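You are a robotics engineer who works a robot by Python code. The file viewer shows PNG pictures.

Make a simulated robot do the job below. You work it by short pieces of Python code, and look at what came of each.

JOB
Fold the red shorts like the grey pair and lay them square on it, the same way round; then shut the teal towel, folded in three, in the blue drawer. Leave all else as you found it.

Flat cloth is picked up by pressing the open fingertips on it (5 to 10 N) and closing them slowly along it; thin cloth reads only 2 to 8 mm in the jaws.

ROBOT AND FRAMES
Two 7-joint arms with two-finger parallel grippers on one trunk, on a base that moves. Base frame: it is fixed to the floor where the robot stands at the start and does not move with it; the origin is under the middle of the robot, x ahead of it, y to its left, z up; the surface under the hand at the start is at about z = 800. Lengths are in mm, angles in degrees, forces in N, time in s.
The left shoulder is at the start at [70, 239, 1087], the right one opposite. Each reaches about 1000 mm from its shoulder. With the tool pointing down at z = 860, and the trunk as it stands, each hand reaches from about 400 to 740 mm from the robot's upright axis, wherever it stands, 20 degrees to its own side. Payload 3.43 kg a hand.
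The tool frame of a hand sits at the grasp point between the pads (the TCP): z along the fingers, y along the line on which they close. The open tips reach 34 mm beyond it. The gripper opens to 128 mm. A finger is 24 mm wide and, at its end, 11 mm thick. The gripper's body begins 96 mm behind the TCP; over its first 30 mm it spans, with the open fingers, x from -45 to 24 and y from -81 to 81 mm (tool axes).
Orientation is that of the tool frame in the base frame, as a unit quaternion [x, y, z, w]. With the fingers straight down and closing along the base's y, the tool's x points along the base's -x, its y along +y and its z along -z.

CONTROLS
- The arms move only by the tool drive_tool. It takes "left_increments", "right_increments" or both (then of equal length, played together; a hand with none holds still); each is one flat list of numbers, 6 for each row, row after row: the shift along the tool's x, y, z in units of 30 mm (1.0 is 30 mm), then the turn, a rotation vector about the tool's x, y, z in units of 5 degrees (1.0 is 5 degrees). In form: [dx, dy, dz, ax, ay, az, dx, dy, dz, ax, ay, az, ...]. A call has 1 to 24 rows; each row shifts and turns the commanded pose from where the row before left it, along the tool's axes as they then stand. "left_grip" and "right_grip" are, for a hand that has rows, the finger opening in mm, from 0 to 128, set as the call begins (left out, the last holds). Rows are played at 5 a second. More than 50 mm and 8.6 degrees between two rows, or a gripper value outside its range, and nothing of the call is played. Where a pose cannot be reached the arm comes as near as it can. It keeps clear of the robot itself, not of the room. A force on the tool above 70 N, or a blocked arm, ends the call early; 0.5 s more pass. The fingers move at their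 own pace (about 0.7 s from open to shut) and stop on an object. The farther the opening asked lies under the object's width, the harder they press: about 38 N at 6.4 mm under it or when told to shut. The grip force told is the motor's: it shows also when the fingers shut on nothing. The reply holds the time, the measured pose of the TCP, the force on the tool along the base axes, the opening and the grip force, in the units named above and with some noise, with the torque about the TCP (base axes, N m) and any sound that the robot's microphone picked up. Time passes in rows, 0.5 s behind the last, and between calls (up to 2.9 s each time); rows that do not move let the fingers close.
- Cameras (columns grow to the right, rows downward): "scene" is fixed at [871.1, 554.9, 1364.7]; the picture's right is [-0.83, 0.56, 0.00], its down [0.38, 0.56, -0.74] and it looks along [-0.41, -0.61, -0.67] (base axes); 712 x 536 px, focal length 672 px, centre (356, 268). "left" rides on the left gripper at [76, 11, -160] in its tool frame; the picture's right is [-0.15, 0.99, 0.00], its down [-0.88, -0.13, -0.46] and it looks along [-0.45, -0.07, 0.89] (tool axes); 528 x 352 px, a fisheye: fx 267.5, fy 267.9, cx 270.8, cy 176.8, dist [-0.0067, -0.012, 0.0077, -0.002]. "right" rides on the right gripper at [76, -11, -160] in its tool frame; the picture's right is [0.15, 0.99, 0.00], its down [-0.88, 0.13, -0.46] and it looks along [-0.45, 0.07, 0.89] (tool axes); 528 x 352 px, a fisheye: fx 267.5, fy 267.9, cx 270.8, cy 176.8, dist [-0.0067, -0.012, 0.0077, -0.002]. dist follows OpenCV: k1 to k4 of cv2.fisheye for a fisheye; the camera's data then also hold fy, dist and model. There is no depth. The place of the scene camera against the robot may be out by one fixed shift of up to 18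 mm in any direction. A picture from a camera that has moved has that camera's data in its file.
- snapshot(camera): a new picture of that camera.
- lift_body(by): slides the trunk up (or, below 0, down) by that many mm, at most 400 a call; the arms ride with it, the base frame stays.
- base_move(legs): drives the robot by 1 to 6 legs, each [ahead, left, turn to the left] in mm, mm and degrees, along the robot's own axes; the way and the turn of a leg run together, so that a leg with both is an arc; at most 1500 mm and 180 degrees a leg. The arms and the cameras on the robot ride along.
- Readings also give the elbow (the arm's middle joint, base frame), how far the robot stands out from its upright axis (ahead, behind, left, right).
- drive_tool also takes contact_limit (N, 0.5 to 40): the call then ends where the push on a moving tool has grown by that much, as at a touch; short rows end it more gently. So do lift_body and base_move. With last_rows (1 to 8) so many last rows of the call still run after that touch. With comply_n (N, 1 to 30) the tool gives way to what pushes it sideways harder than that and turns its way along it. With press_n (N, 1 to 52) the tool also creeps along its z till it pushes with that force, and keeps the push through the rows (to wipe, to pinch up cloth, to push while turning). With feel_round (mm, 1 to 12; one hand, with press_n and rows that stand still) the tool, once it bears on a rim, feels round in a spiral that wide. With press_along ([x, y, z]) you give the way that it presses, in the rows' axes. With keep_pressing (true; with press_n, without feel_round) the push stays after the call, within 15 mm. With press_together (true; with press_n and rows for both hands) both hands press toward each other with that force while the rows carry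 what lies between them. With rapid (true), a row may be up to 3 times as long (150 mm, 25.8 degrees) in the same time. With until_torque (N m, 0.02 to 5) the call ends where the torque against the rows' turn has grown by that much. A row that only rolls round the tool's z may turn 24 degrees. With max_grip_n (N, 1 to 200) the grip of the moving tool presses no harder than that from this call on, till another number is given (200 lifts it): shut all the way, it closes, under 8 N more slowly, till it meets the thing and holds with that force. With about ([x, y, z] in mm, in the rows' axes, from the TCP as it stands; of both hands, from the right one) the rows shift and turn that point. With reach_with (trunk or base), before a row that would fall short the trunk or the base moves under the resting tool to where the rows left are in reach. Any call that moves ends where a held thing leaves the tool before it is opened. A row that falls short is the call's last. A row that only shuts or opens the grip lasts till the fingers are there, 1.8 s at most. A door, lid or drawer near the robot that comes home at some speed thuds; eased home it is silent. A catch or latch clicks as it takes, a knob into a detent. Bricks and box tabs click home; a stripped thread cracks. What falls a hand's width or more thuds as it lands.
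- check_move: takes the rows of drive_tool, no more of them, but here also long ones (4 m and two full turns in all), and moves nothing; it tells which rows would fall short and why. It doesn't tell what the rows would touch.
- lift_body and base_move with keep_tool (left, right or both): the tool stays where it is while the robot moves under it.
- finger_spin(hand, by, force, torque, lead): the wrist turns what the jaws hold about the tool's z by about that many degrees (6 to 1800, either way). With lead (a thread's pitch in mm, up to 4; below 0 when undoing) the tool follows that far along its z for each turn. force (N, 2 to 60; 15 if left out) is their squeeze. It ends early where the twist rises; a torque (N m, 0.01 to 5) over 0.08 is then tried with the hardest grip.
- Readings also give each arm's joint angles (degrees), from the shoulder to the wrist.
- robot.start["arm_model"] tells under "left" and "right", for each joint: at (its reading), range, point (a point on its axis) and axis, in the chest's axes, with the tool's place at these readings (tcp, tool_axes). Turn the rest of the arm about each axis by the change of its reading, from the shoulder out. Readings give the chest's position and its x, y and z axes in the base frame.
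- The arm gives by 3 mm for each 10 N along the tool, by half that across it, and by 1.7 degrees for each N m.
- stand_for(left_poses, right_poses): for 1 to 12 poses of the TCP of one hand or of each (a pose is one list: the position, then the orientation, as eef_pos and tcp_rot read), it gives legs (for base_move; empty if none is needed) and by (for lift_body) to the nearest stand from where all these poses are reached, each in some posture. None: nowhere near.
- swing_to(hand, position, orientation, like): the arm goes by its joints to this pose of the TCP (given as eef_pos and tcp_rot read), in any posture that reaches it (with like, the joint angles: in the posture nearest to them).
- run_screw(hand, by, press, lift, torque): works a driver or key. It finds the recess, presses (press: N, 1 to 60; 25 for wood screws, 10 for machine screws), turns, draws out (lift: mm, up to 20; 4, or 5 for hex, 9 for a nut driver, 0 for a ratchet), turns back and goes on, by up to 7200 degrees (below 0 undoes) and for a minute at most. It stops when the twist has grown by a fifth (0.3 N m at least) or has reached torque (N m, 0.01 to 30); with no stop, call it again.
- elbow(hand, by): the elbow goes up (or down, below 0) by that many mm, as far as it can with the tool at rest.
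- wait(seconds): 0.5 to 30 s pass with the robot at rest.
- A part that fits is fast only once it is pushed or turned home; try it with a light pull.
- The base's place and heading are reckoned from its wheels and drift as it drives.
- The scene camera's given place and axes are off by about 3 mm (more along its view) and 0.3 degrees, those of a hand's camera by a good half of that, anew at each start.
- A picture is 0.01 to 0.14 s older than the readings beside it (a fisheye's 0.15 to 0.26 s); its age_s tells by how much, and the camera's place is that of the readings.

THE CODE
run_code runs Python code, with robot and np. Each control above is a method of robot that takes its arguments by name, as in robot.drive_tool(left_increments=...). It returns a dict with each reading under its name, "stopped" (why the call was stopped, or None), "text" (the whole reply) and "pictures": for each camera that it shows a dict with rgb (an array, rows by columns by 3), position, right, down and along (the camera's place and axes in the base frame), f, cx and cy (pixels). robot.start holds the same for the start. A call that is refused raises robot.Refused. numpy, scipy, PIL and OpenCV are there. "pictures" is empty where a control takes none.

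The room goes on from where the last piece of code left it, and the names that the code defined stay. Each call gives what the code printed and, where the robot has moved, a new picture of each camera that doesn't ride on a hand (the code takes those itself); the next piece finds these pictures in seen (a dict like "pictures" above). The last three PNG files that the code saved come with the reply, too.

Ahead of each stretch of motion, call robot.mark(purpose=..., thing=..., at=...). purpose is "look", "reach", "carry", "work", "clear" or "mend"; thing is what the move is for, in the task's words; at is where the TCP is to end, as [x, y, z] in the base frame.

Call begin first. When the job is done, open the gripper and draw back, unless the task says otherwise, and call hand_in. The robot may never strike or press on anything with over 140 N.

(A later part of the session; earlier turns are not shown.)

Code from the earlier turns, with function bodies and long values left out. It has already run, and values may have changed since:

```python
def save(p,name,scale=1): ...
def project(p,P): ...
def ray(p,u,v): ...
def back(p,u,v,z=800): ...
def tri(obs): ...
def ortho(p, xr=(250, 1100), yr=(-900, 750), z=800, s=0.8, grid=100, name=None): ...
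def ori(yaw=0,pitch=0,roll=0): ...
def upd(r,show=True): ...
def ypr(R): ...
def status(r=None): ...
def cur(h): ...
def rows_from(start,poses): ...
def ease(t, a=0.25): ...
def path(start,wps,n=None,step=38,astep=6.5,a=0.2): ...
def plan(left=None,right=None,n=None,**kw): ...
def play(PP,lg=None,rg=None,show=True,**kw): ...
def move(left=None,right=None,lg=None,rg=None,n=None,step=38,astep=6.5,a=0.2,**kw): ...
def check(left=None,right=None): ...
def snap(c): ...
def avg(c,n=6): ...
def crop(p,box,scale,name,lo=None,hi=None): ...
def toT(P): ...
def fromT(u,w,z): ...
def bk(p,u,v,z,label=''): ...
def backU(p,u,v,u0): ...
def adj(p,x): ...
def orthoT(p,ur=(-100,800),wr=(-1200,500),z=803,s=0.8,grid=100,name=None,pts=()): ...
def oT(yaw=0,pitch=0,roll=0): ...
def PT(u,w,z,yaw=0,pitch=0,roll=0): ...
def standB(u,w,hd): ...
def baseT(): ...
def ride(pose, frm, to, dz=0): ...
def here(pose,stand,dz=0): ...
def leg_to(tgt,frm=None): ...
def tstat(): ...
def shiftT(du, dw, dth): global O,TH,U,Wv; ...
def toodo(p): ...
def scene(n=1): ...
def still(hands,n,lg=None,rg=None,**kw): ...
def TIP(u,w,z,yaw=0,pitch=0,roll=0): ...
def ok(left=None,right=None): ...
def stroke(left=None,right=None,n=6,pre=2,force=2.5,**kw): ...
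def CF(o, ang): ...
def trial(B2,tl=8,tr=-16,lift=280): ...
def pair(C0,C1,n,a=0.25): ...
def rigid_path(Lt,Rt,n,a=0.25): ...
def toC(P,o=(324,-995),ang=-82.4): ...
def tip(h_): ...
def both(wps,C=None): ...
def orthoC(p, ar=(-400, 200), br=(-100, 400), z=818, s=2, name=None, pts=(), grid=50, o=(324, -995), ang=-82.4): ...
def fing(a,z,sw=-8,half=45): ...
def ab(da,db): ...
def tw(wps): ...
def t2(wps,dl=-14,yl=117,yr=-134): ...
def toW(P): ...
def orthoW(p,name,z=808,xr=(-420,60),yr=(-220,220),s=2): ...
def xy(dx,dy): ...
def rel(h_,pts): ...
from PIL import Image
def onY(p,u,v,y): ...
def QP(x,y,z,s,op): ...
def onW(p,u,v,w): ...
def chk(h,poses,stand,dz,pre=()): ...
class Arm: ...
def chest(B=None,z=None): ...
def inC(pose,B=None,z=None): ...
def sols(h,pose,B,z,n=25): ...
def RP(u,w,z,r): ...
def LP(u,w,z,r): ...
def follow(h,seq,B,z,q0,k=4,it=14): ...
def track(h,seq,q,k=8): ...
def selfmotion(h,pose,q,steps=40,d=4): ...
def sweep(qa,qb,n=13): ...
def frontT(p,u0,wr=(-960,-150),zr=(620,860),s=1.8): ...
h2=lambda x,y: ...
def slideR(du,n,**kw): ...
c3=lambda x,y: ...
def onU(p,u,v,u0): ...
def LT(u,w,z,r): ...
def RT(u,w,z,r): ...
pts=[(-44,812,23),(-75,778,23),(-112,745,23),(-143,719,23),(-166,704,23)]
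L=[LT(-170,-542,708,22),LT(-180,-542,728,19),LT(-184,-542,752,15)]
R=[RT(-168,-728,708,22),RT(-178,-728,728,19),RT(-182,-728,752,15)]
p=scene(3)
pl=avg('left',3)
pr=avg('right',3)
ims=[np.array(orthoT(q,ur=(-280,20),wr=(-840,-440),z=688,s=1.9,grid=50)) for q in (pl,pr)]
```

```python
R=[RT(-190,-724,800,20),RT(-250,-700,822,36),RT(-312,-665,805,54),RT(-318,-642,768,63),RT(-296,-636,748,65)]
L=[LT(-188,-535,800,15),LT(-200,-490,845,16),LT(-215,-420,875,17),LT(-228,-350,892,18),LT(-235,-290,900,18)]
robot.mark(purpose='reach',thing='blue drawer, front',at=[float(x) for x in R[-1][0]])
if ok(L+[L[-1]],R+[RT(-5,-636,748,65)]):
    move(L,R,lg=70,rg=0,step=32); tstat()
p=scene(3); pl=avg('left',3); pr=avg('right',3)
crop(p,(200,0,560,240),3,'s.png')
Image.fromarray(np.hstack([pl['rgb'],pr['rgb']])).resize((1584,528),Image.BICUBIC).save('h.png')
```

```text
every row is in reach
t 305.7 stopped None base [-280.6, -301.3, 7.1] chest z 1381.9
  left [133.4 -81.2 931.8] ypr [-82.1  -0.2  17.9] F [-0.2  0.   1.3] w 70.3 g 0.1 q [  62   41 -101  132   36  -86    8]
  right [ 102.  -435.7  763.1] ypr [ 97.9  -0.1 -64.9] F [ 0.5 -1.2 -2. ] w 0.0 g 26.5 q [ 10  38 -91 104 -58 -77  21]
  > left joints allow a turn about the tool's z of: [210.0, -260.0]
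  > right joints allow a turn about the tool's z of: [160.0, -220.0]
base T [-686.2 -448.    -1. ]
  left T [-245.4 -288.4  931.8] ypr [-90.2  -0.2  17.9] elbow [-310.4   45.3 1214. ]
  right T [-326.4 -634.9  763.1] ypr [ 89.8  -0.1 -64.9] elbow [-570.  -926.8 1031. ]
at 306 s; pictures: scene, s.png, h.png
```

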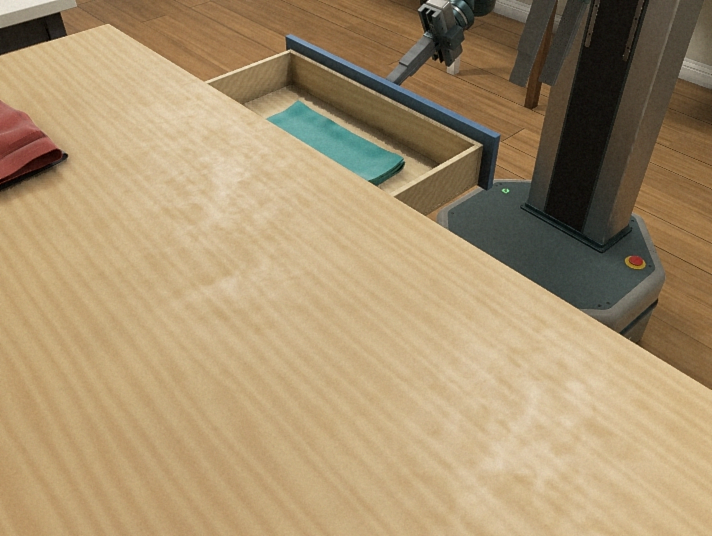

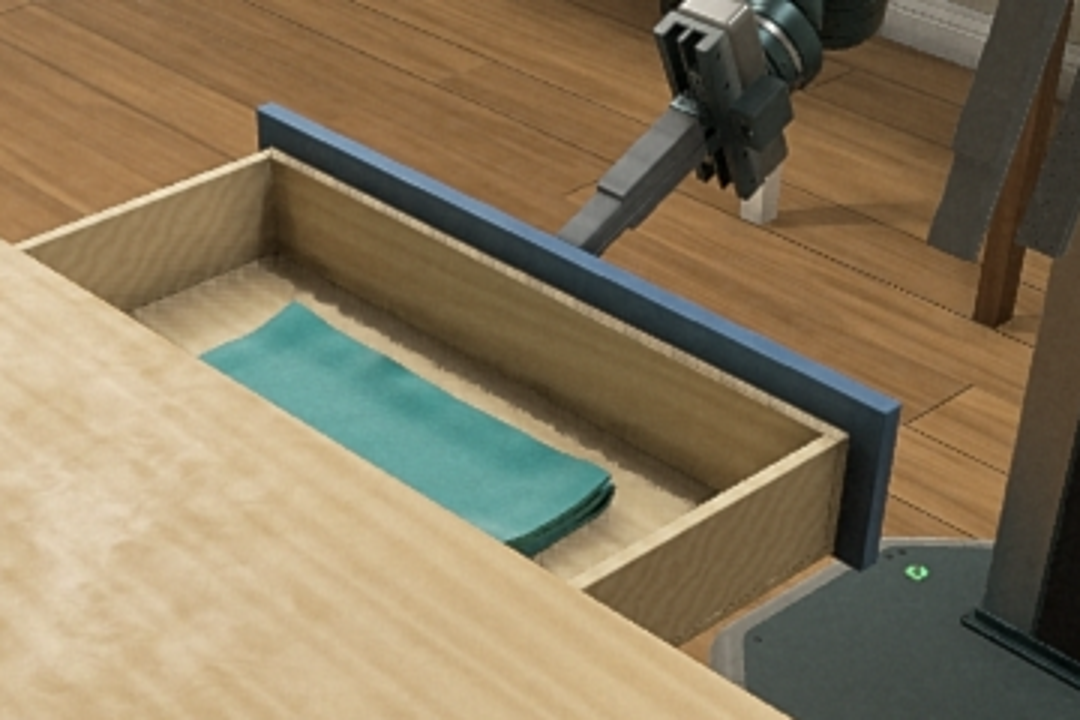

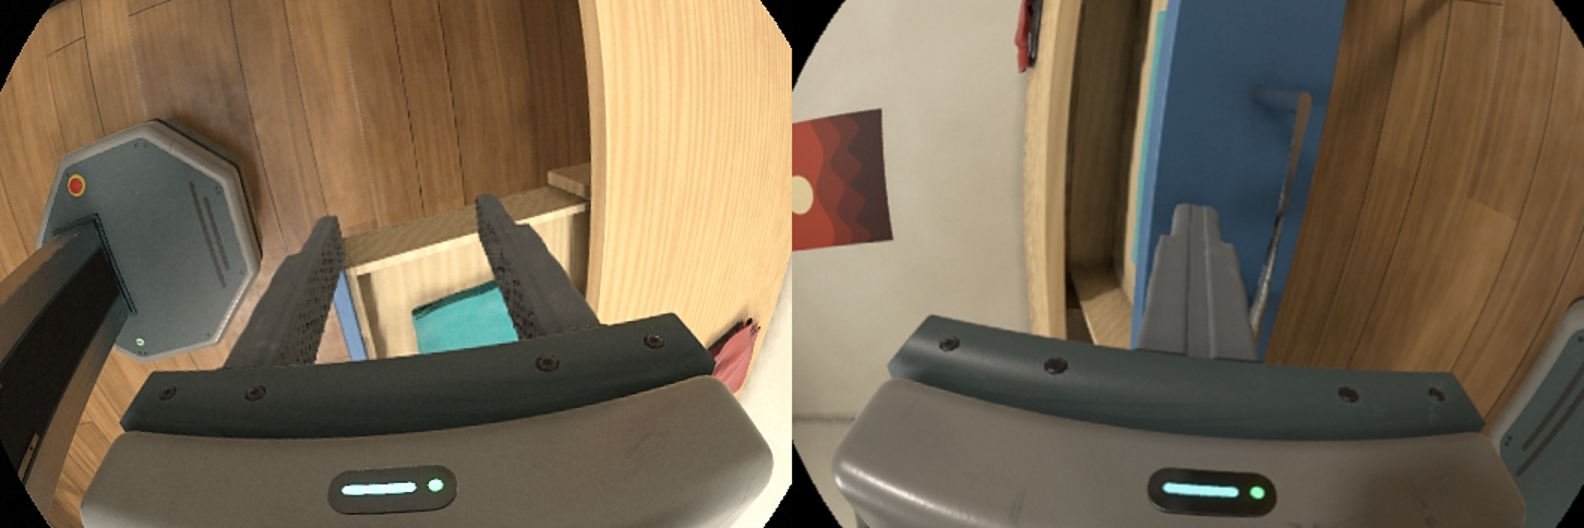

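```python
robot.mark(purpose='work',thing='blue drawer: push shut',at=[float(x) for x in RT(-6,-636,748,65)[0]])
r=move(right=[RT(-28,-636,748,65)],n=20,a=0.3); print(toT(tip('right')).round(1))
if not r['stopped']:
    r=slideR(36,7,contact_limit=10); print(toT(tip('right')).round(1)); print([l for l in r['text'].split('\n') if 'sound' in l or 'hear' in l or 'stop' in l])
p=scene(3); pl=avg('left',3); pr=avg('right',3)
Image.fromarray(np.hstack([pl['rgb'],pr['rgb']])).resize((1584,528),Image.BICUBIC).save('h.png')
```

```text
t 310.2 stopped None base [-280.6, -301.3, 7.1] chest z 1381.5
  left [133.1 -81.8 931.9] ypr [-82.1   0.   18. ] F [-0.3  0.1  1.4] w 70.3 g 0.1 q [  62   41 -101  132   36  -86    8]
  right [ 358.6 -399.2  762.3] ypr [ 98.4   0.2 -64.9] F [-15.3  -3.3   2.5] w 0.0 g 26.9 q [ 30  30 -84  82 -40 -54  19]
  > right joints allow a turn about the tool's z of: [280.0, -230.0]
[ -36.4 -634.8  747.9]
t 312.2 stopped None base [-280.6, -301.3, 7.0] chest z 1381.7
  left [133.4 -81.8 931.8] ypr [-82.1   0.   18. ] F [-0.4  0.   1.5] w 70.3 g 0.1 q [  62   41 -101  132   36  -86    8]
  right [ 395.5 -393.7  762.3] ypr [ 98.4   0.2 -64.9] F [-14.8  -3.8   2.1] w 0.0 g 26.7 q [ 33  28 -84  76 -39 -51  19]
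  > right joints allow a turn about the tool's z of: [280.0, -230.0]
base T [-686.2 -448.    -1.1]
  left T [-245.4 -289.   931.8] ypr [-90.2   0.   18. ] elbow [-309.5   44.2 1213. ]
  right T [ -29.9 -634.7  762.3] ypr [ 90.3   0.2 -64.9] elbow [-412.2 -861.4 1053. ]
[   0.9 -634.5  747.9]
[]
at 312 s; pictures: scene, h.png
```

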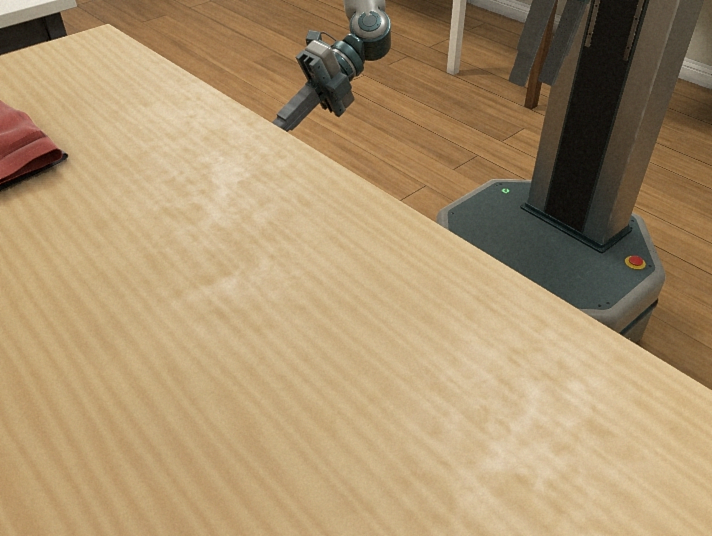

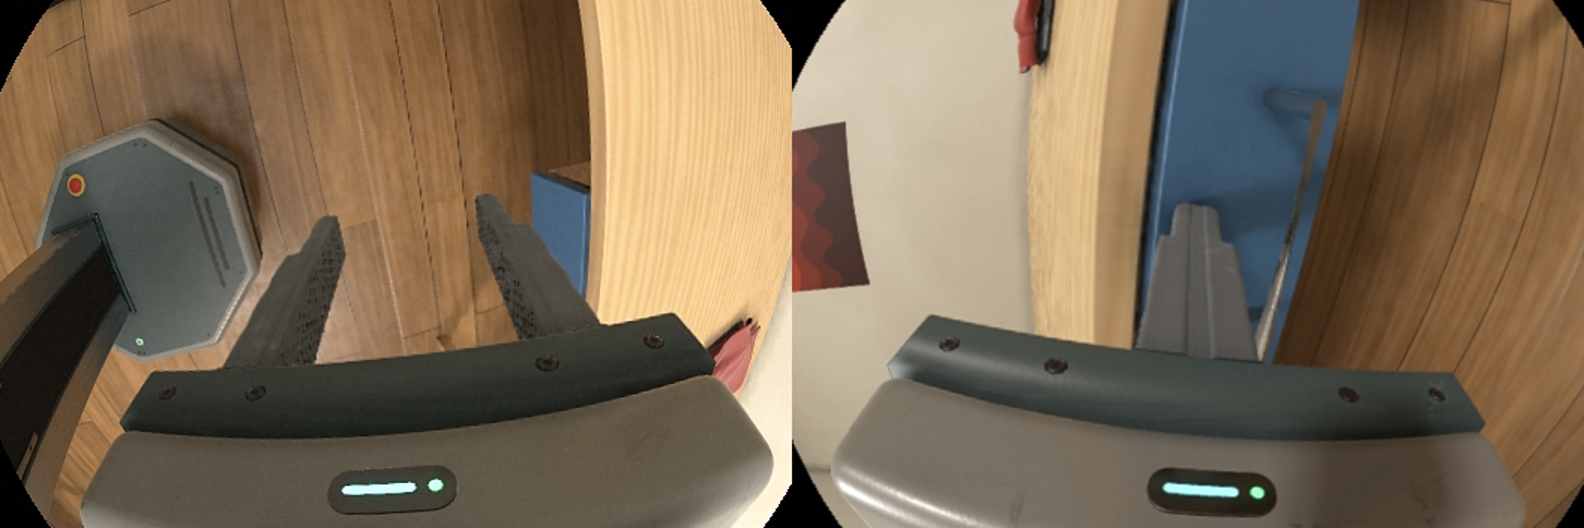

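```python
r=slideR(16,6,contact_limit=9); print(toT(tip('right')).round(1)); print(r['stopped']); print([l for l in r['text'].split('\n') if 'sound' in l or 'hear' in l or 'stop' in l])
pl=avg('left',3); pr=avg('right',3)
Image.fromarray(np.hstack([pl['rgb'],pr['rgb']])).resize((1584,528),Image.BICUBIC).save('h.png')
```

```text
t 313.8 stopped stopped in row 5 (right hand): the force on the tool changed by as much as was asked; the commanded pose now lies on the row's line, as far along as the tool got base [-280.2, -301.3, 7.1] chest z 1381.7
  left [134.5 -81.6 931.6] ypr [-82.1   0.   17.9] F [-0.5  0.1  1.3] w 70.3 g 0.0 q [  62   41 -101  132   36  -86    8]
  right [ 399.1 -393.2  762.3] ypr [ 98.4   0.2 -64.9] F [-5.1 -2.4  1.2] w 0.0 g 26.7 q [ 32  28 -83  76 -39 -50  19]
  > right joints allow a turn about the tool's z of: [280.0, -230.0]
  > heard: thud
  > stopped in row 5 (right hand): the force on the tool changed by as much as was asked; the commanded pose now lies on the row's line, as far along as the tool got
base T [-685.8 -448.    -1. ]
  left T [-244.3 -288.9  931.6] ypr [-90.2   0.   17.9] elbow [-309.5   44.2 1213. ]
  right T [ -26.3 -634.7  762.3] ypr [ 90.3   0.2 -64.9] elbow [-411.  -860.6 1052. ]
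[   4.5 -634.5  747.9]
stopped in row 5 (right hand): the force on the tool changed by as much as was asked; the commanded pose now lies on the row's line, as far along as the tool got
['heard: thud', "stopped in row 5 (right hand): the force on the tool changed by as much as was asked; the commanded pose now lies on the row's line, as far along as the tool got"]
at 314 s; pictures: scene, h.png
```

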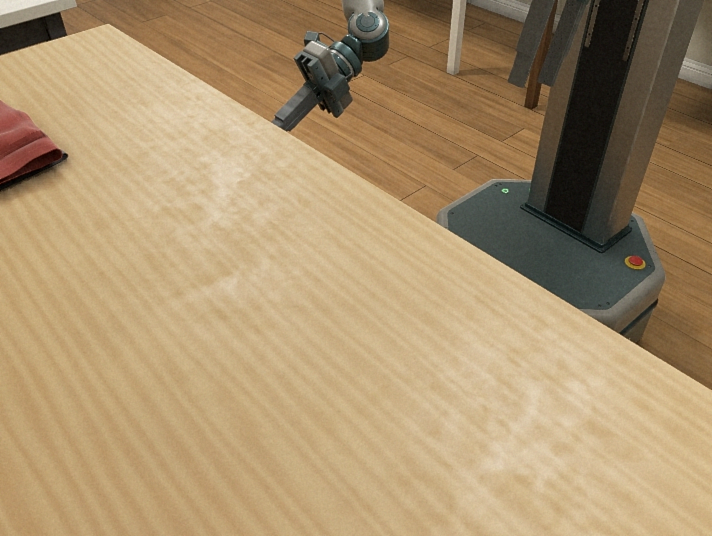

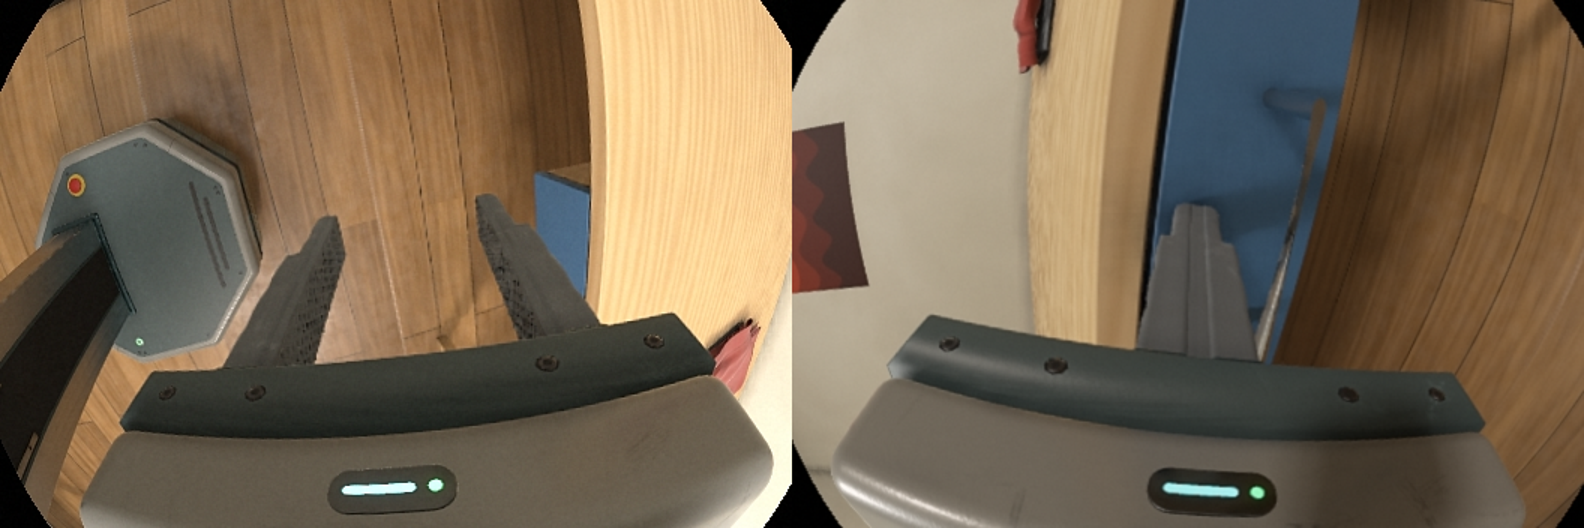

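```python
robot.mark(purpose='clear',thing='blue drawer',at=[float(x) for x in RT(-190,-665,890,55)[0]])
W1=[RT(-65,-638,778,64)]; W2=[RT(-130,-650,828,60),RT(-190,-665,890,55)]
if ok(None,W1+W2):
    move(right=W1,n=4); move(right=W2,rg=70,n=7)
tstat()
p=scene(3); pl=avg('left',3); pr=avg('right',5)
save(pr,'b.png',2)
crop(p,(0,70,120,210),7,'s.png')
orthoT(pr,ur=(200,700),wr=(-1060,-640),z=820,s=2,grid=50,name='o3.png')
```

```text
every row is in reach
t 315.0 stopped None base [-280.6, -301.3, 7.1] chest z 1382.0
  left [133.8 -81.9 931.6] ypr [-82.1  -0.2  17.9] F [-0.3  0.1  1.7] w 70.3 g 0.1 q [  62   41 -101  132   36  -86    8]
  right [ 332.  -407.1  792.3] ypr [ 98.   -0.2 -64.2] F [ 1.  -1.4 -1.4] w 0.0 g 26.7 q [ 29  34 -84  92 -37 -60  14]
  > right joints allow a turn about the tool's z of: [270.0, -230.0]
t 316.9 stopped None base [-280.6, -301.3, 7.1] chest z 1381.5
  left [134.  -82.  931.5] ypr [-82.1  -0.2  17.9] F [-0.2  0.   1.5] w 70.3 g 0.2 q [  62   41 -101  132   36  -86    8]
  right [ 213.9 -450.6  909.7] ypr [ 98.2   0.1 -54.9] F [ 0.7 -0.9 -1.9] w 70.1 g 0.0 q [ 27  49 -84 129 -24 -78   0]
  > right joints allow a turn about the tool's z of: [270.0, -210.0]
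base T [-686.2 -448.    -1. ]
  left T [-244.9 -289.3  931.5] ypr [-90.2  -0.2  17.9] elbow [-309.5   44.2 1213. ]
  right T [-217.7 -665.4  909.7] ypr [ 90.1   0.1 -54.9] elbow [-485.9 -989.3 1112. ]
at 317 s; pictures: scene, b.png, s.png, o3.png
```

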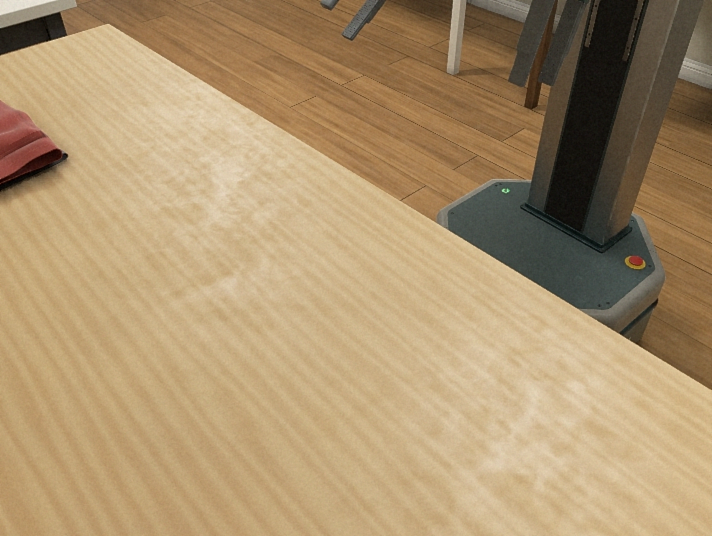

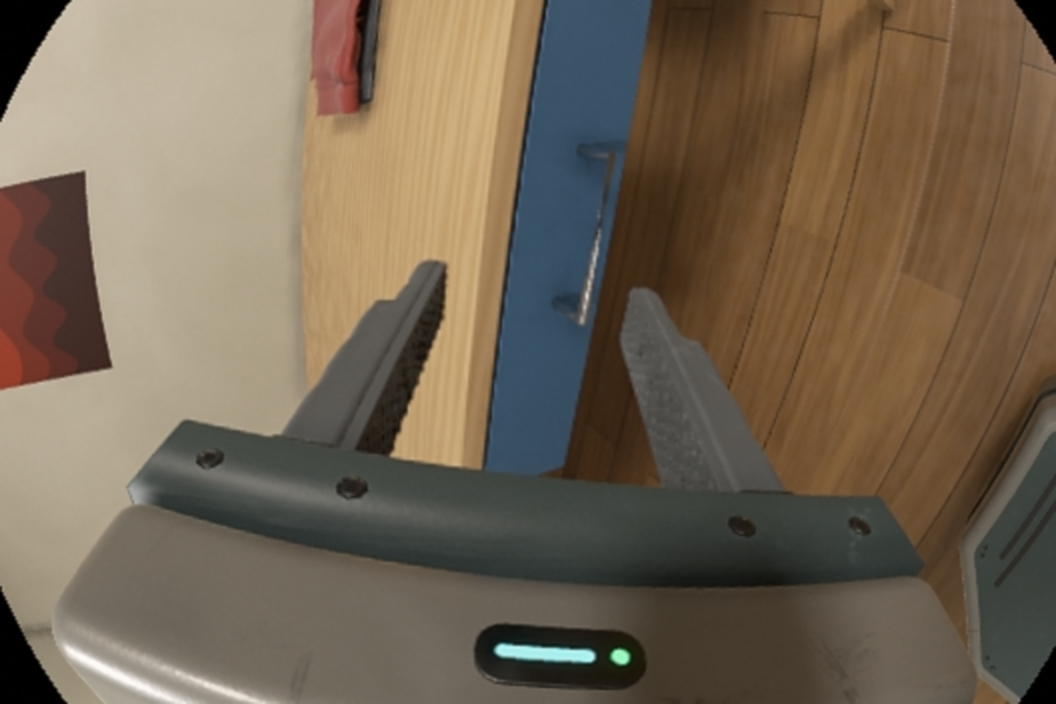

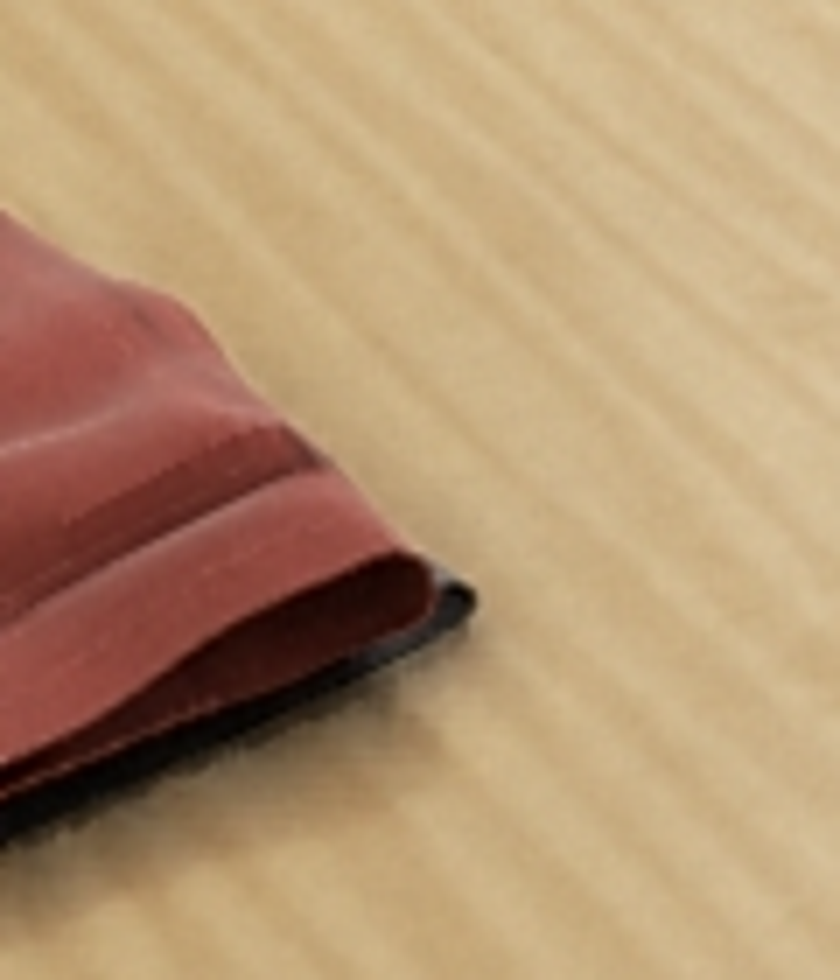

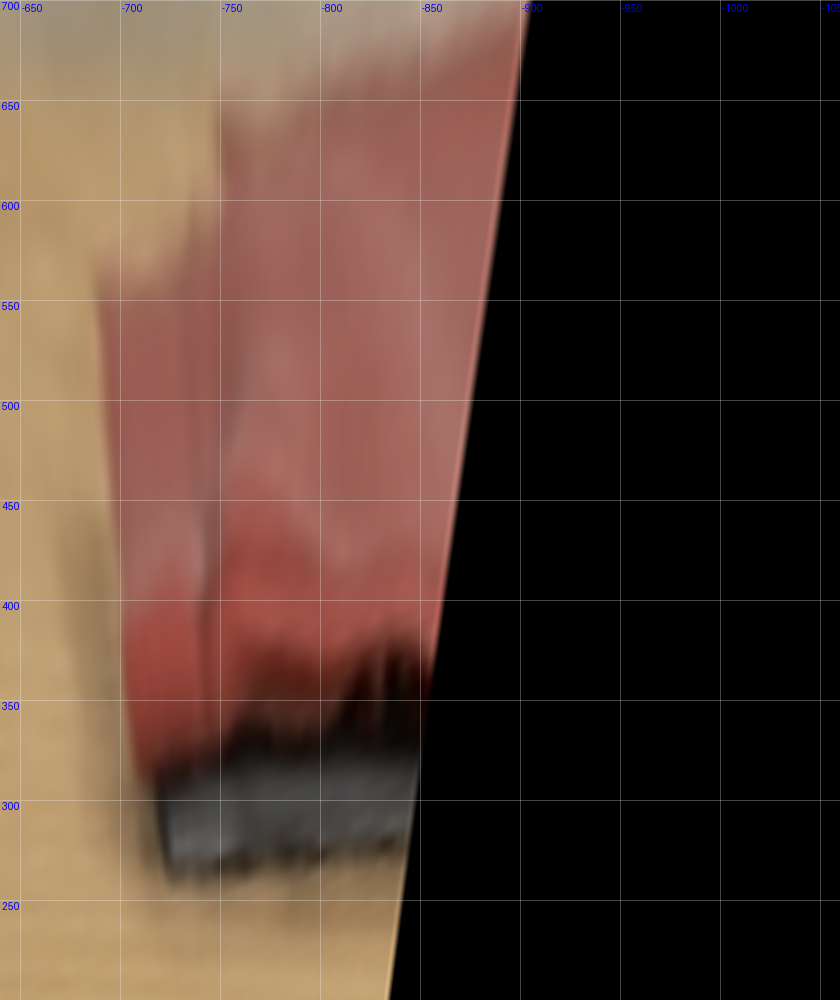

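```python
for q in ((611,154),(582,324)): print(toT(back(pr,*h2(*q),716)).round(1))
print('before opening:',(-49.9+17,-719.9+11),(-54.6+17,-574.1+11))
Image.fromarray(np.vstack([frontT(pr,0)])).save('f.png')
```

```text
[ -25.8 -707.5  716. ]
[ -29.3 -559.9  716. ]
before opening: (-32.9, -708.9) (-37.6, -563.1)
at 317 s; pictures: f.png
```

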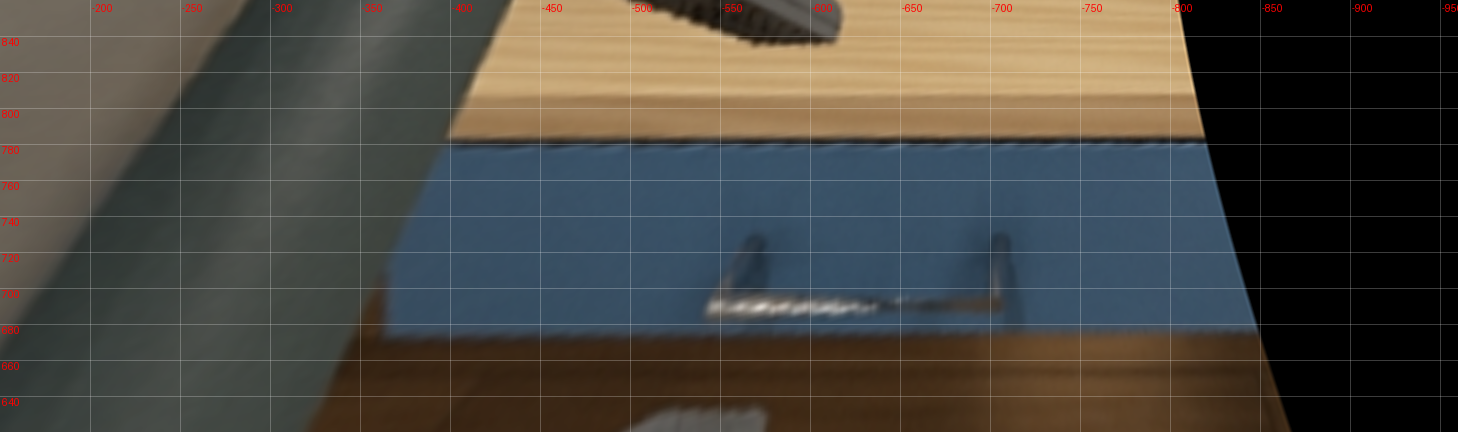

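Request:
hand_in()

```text
Handed in.
```

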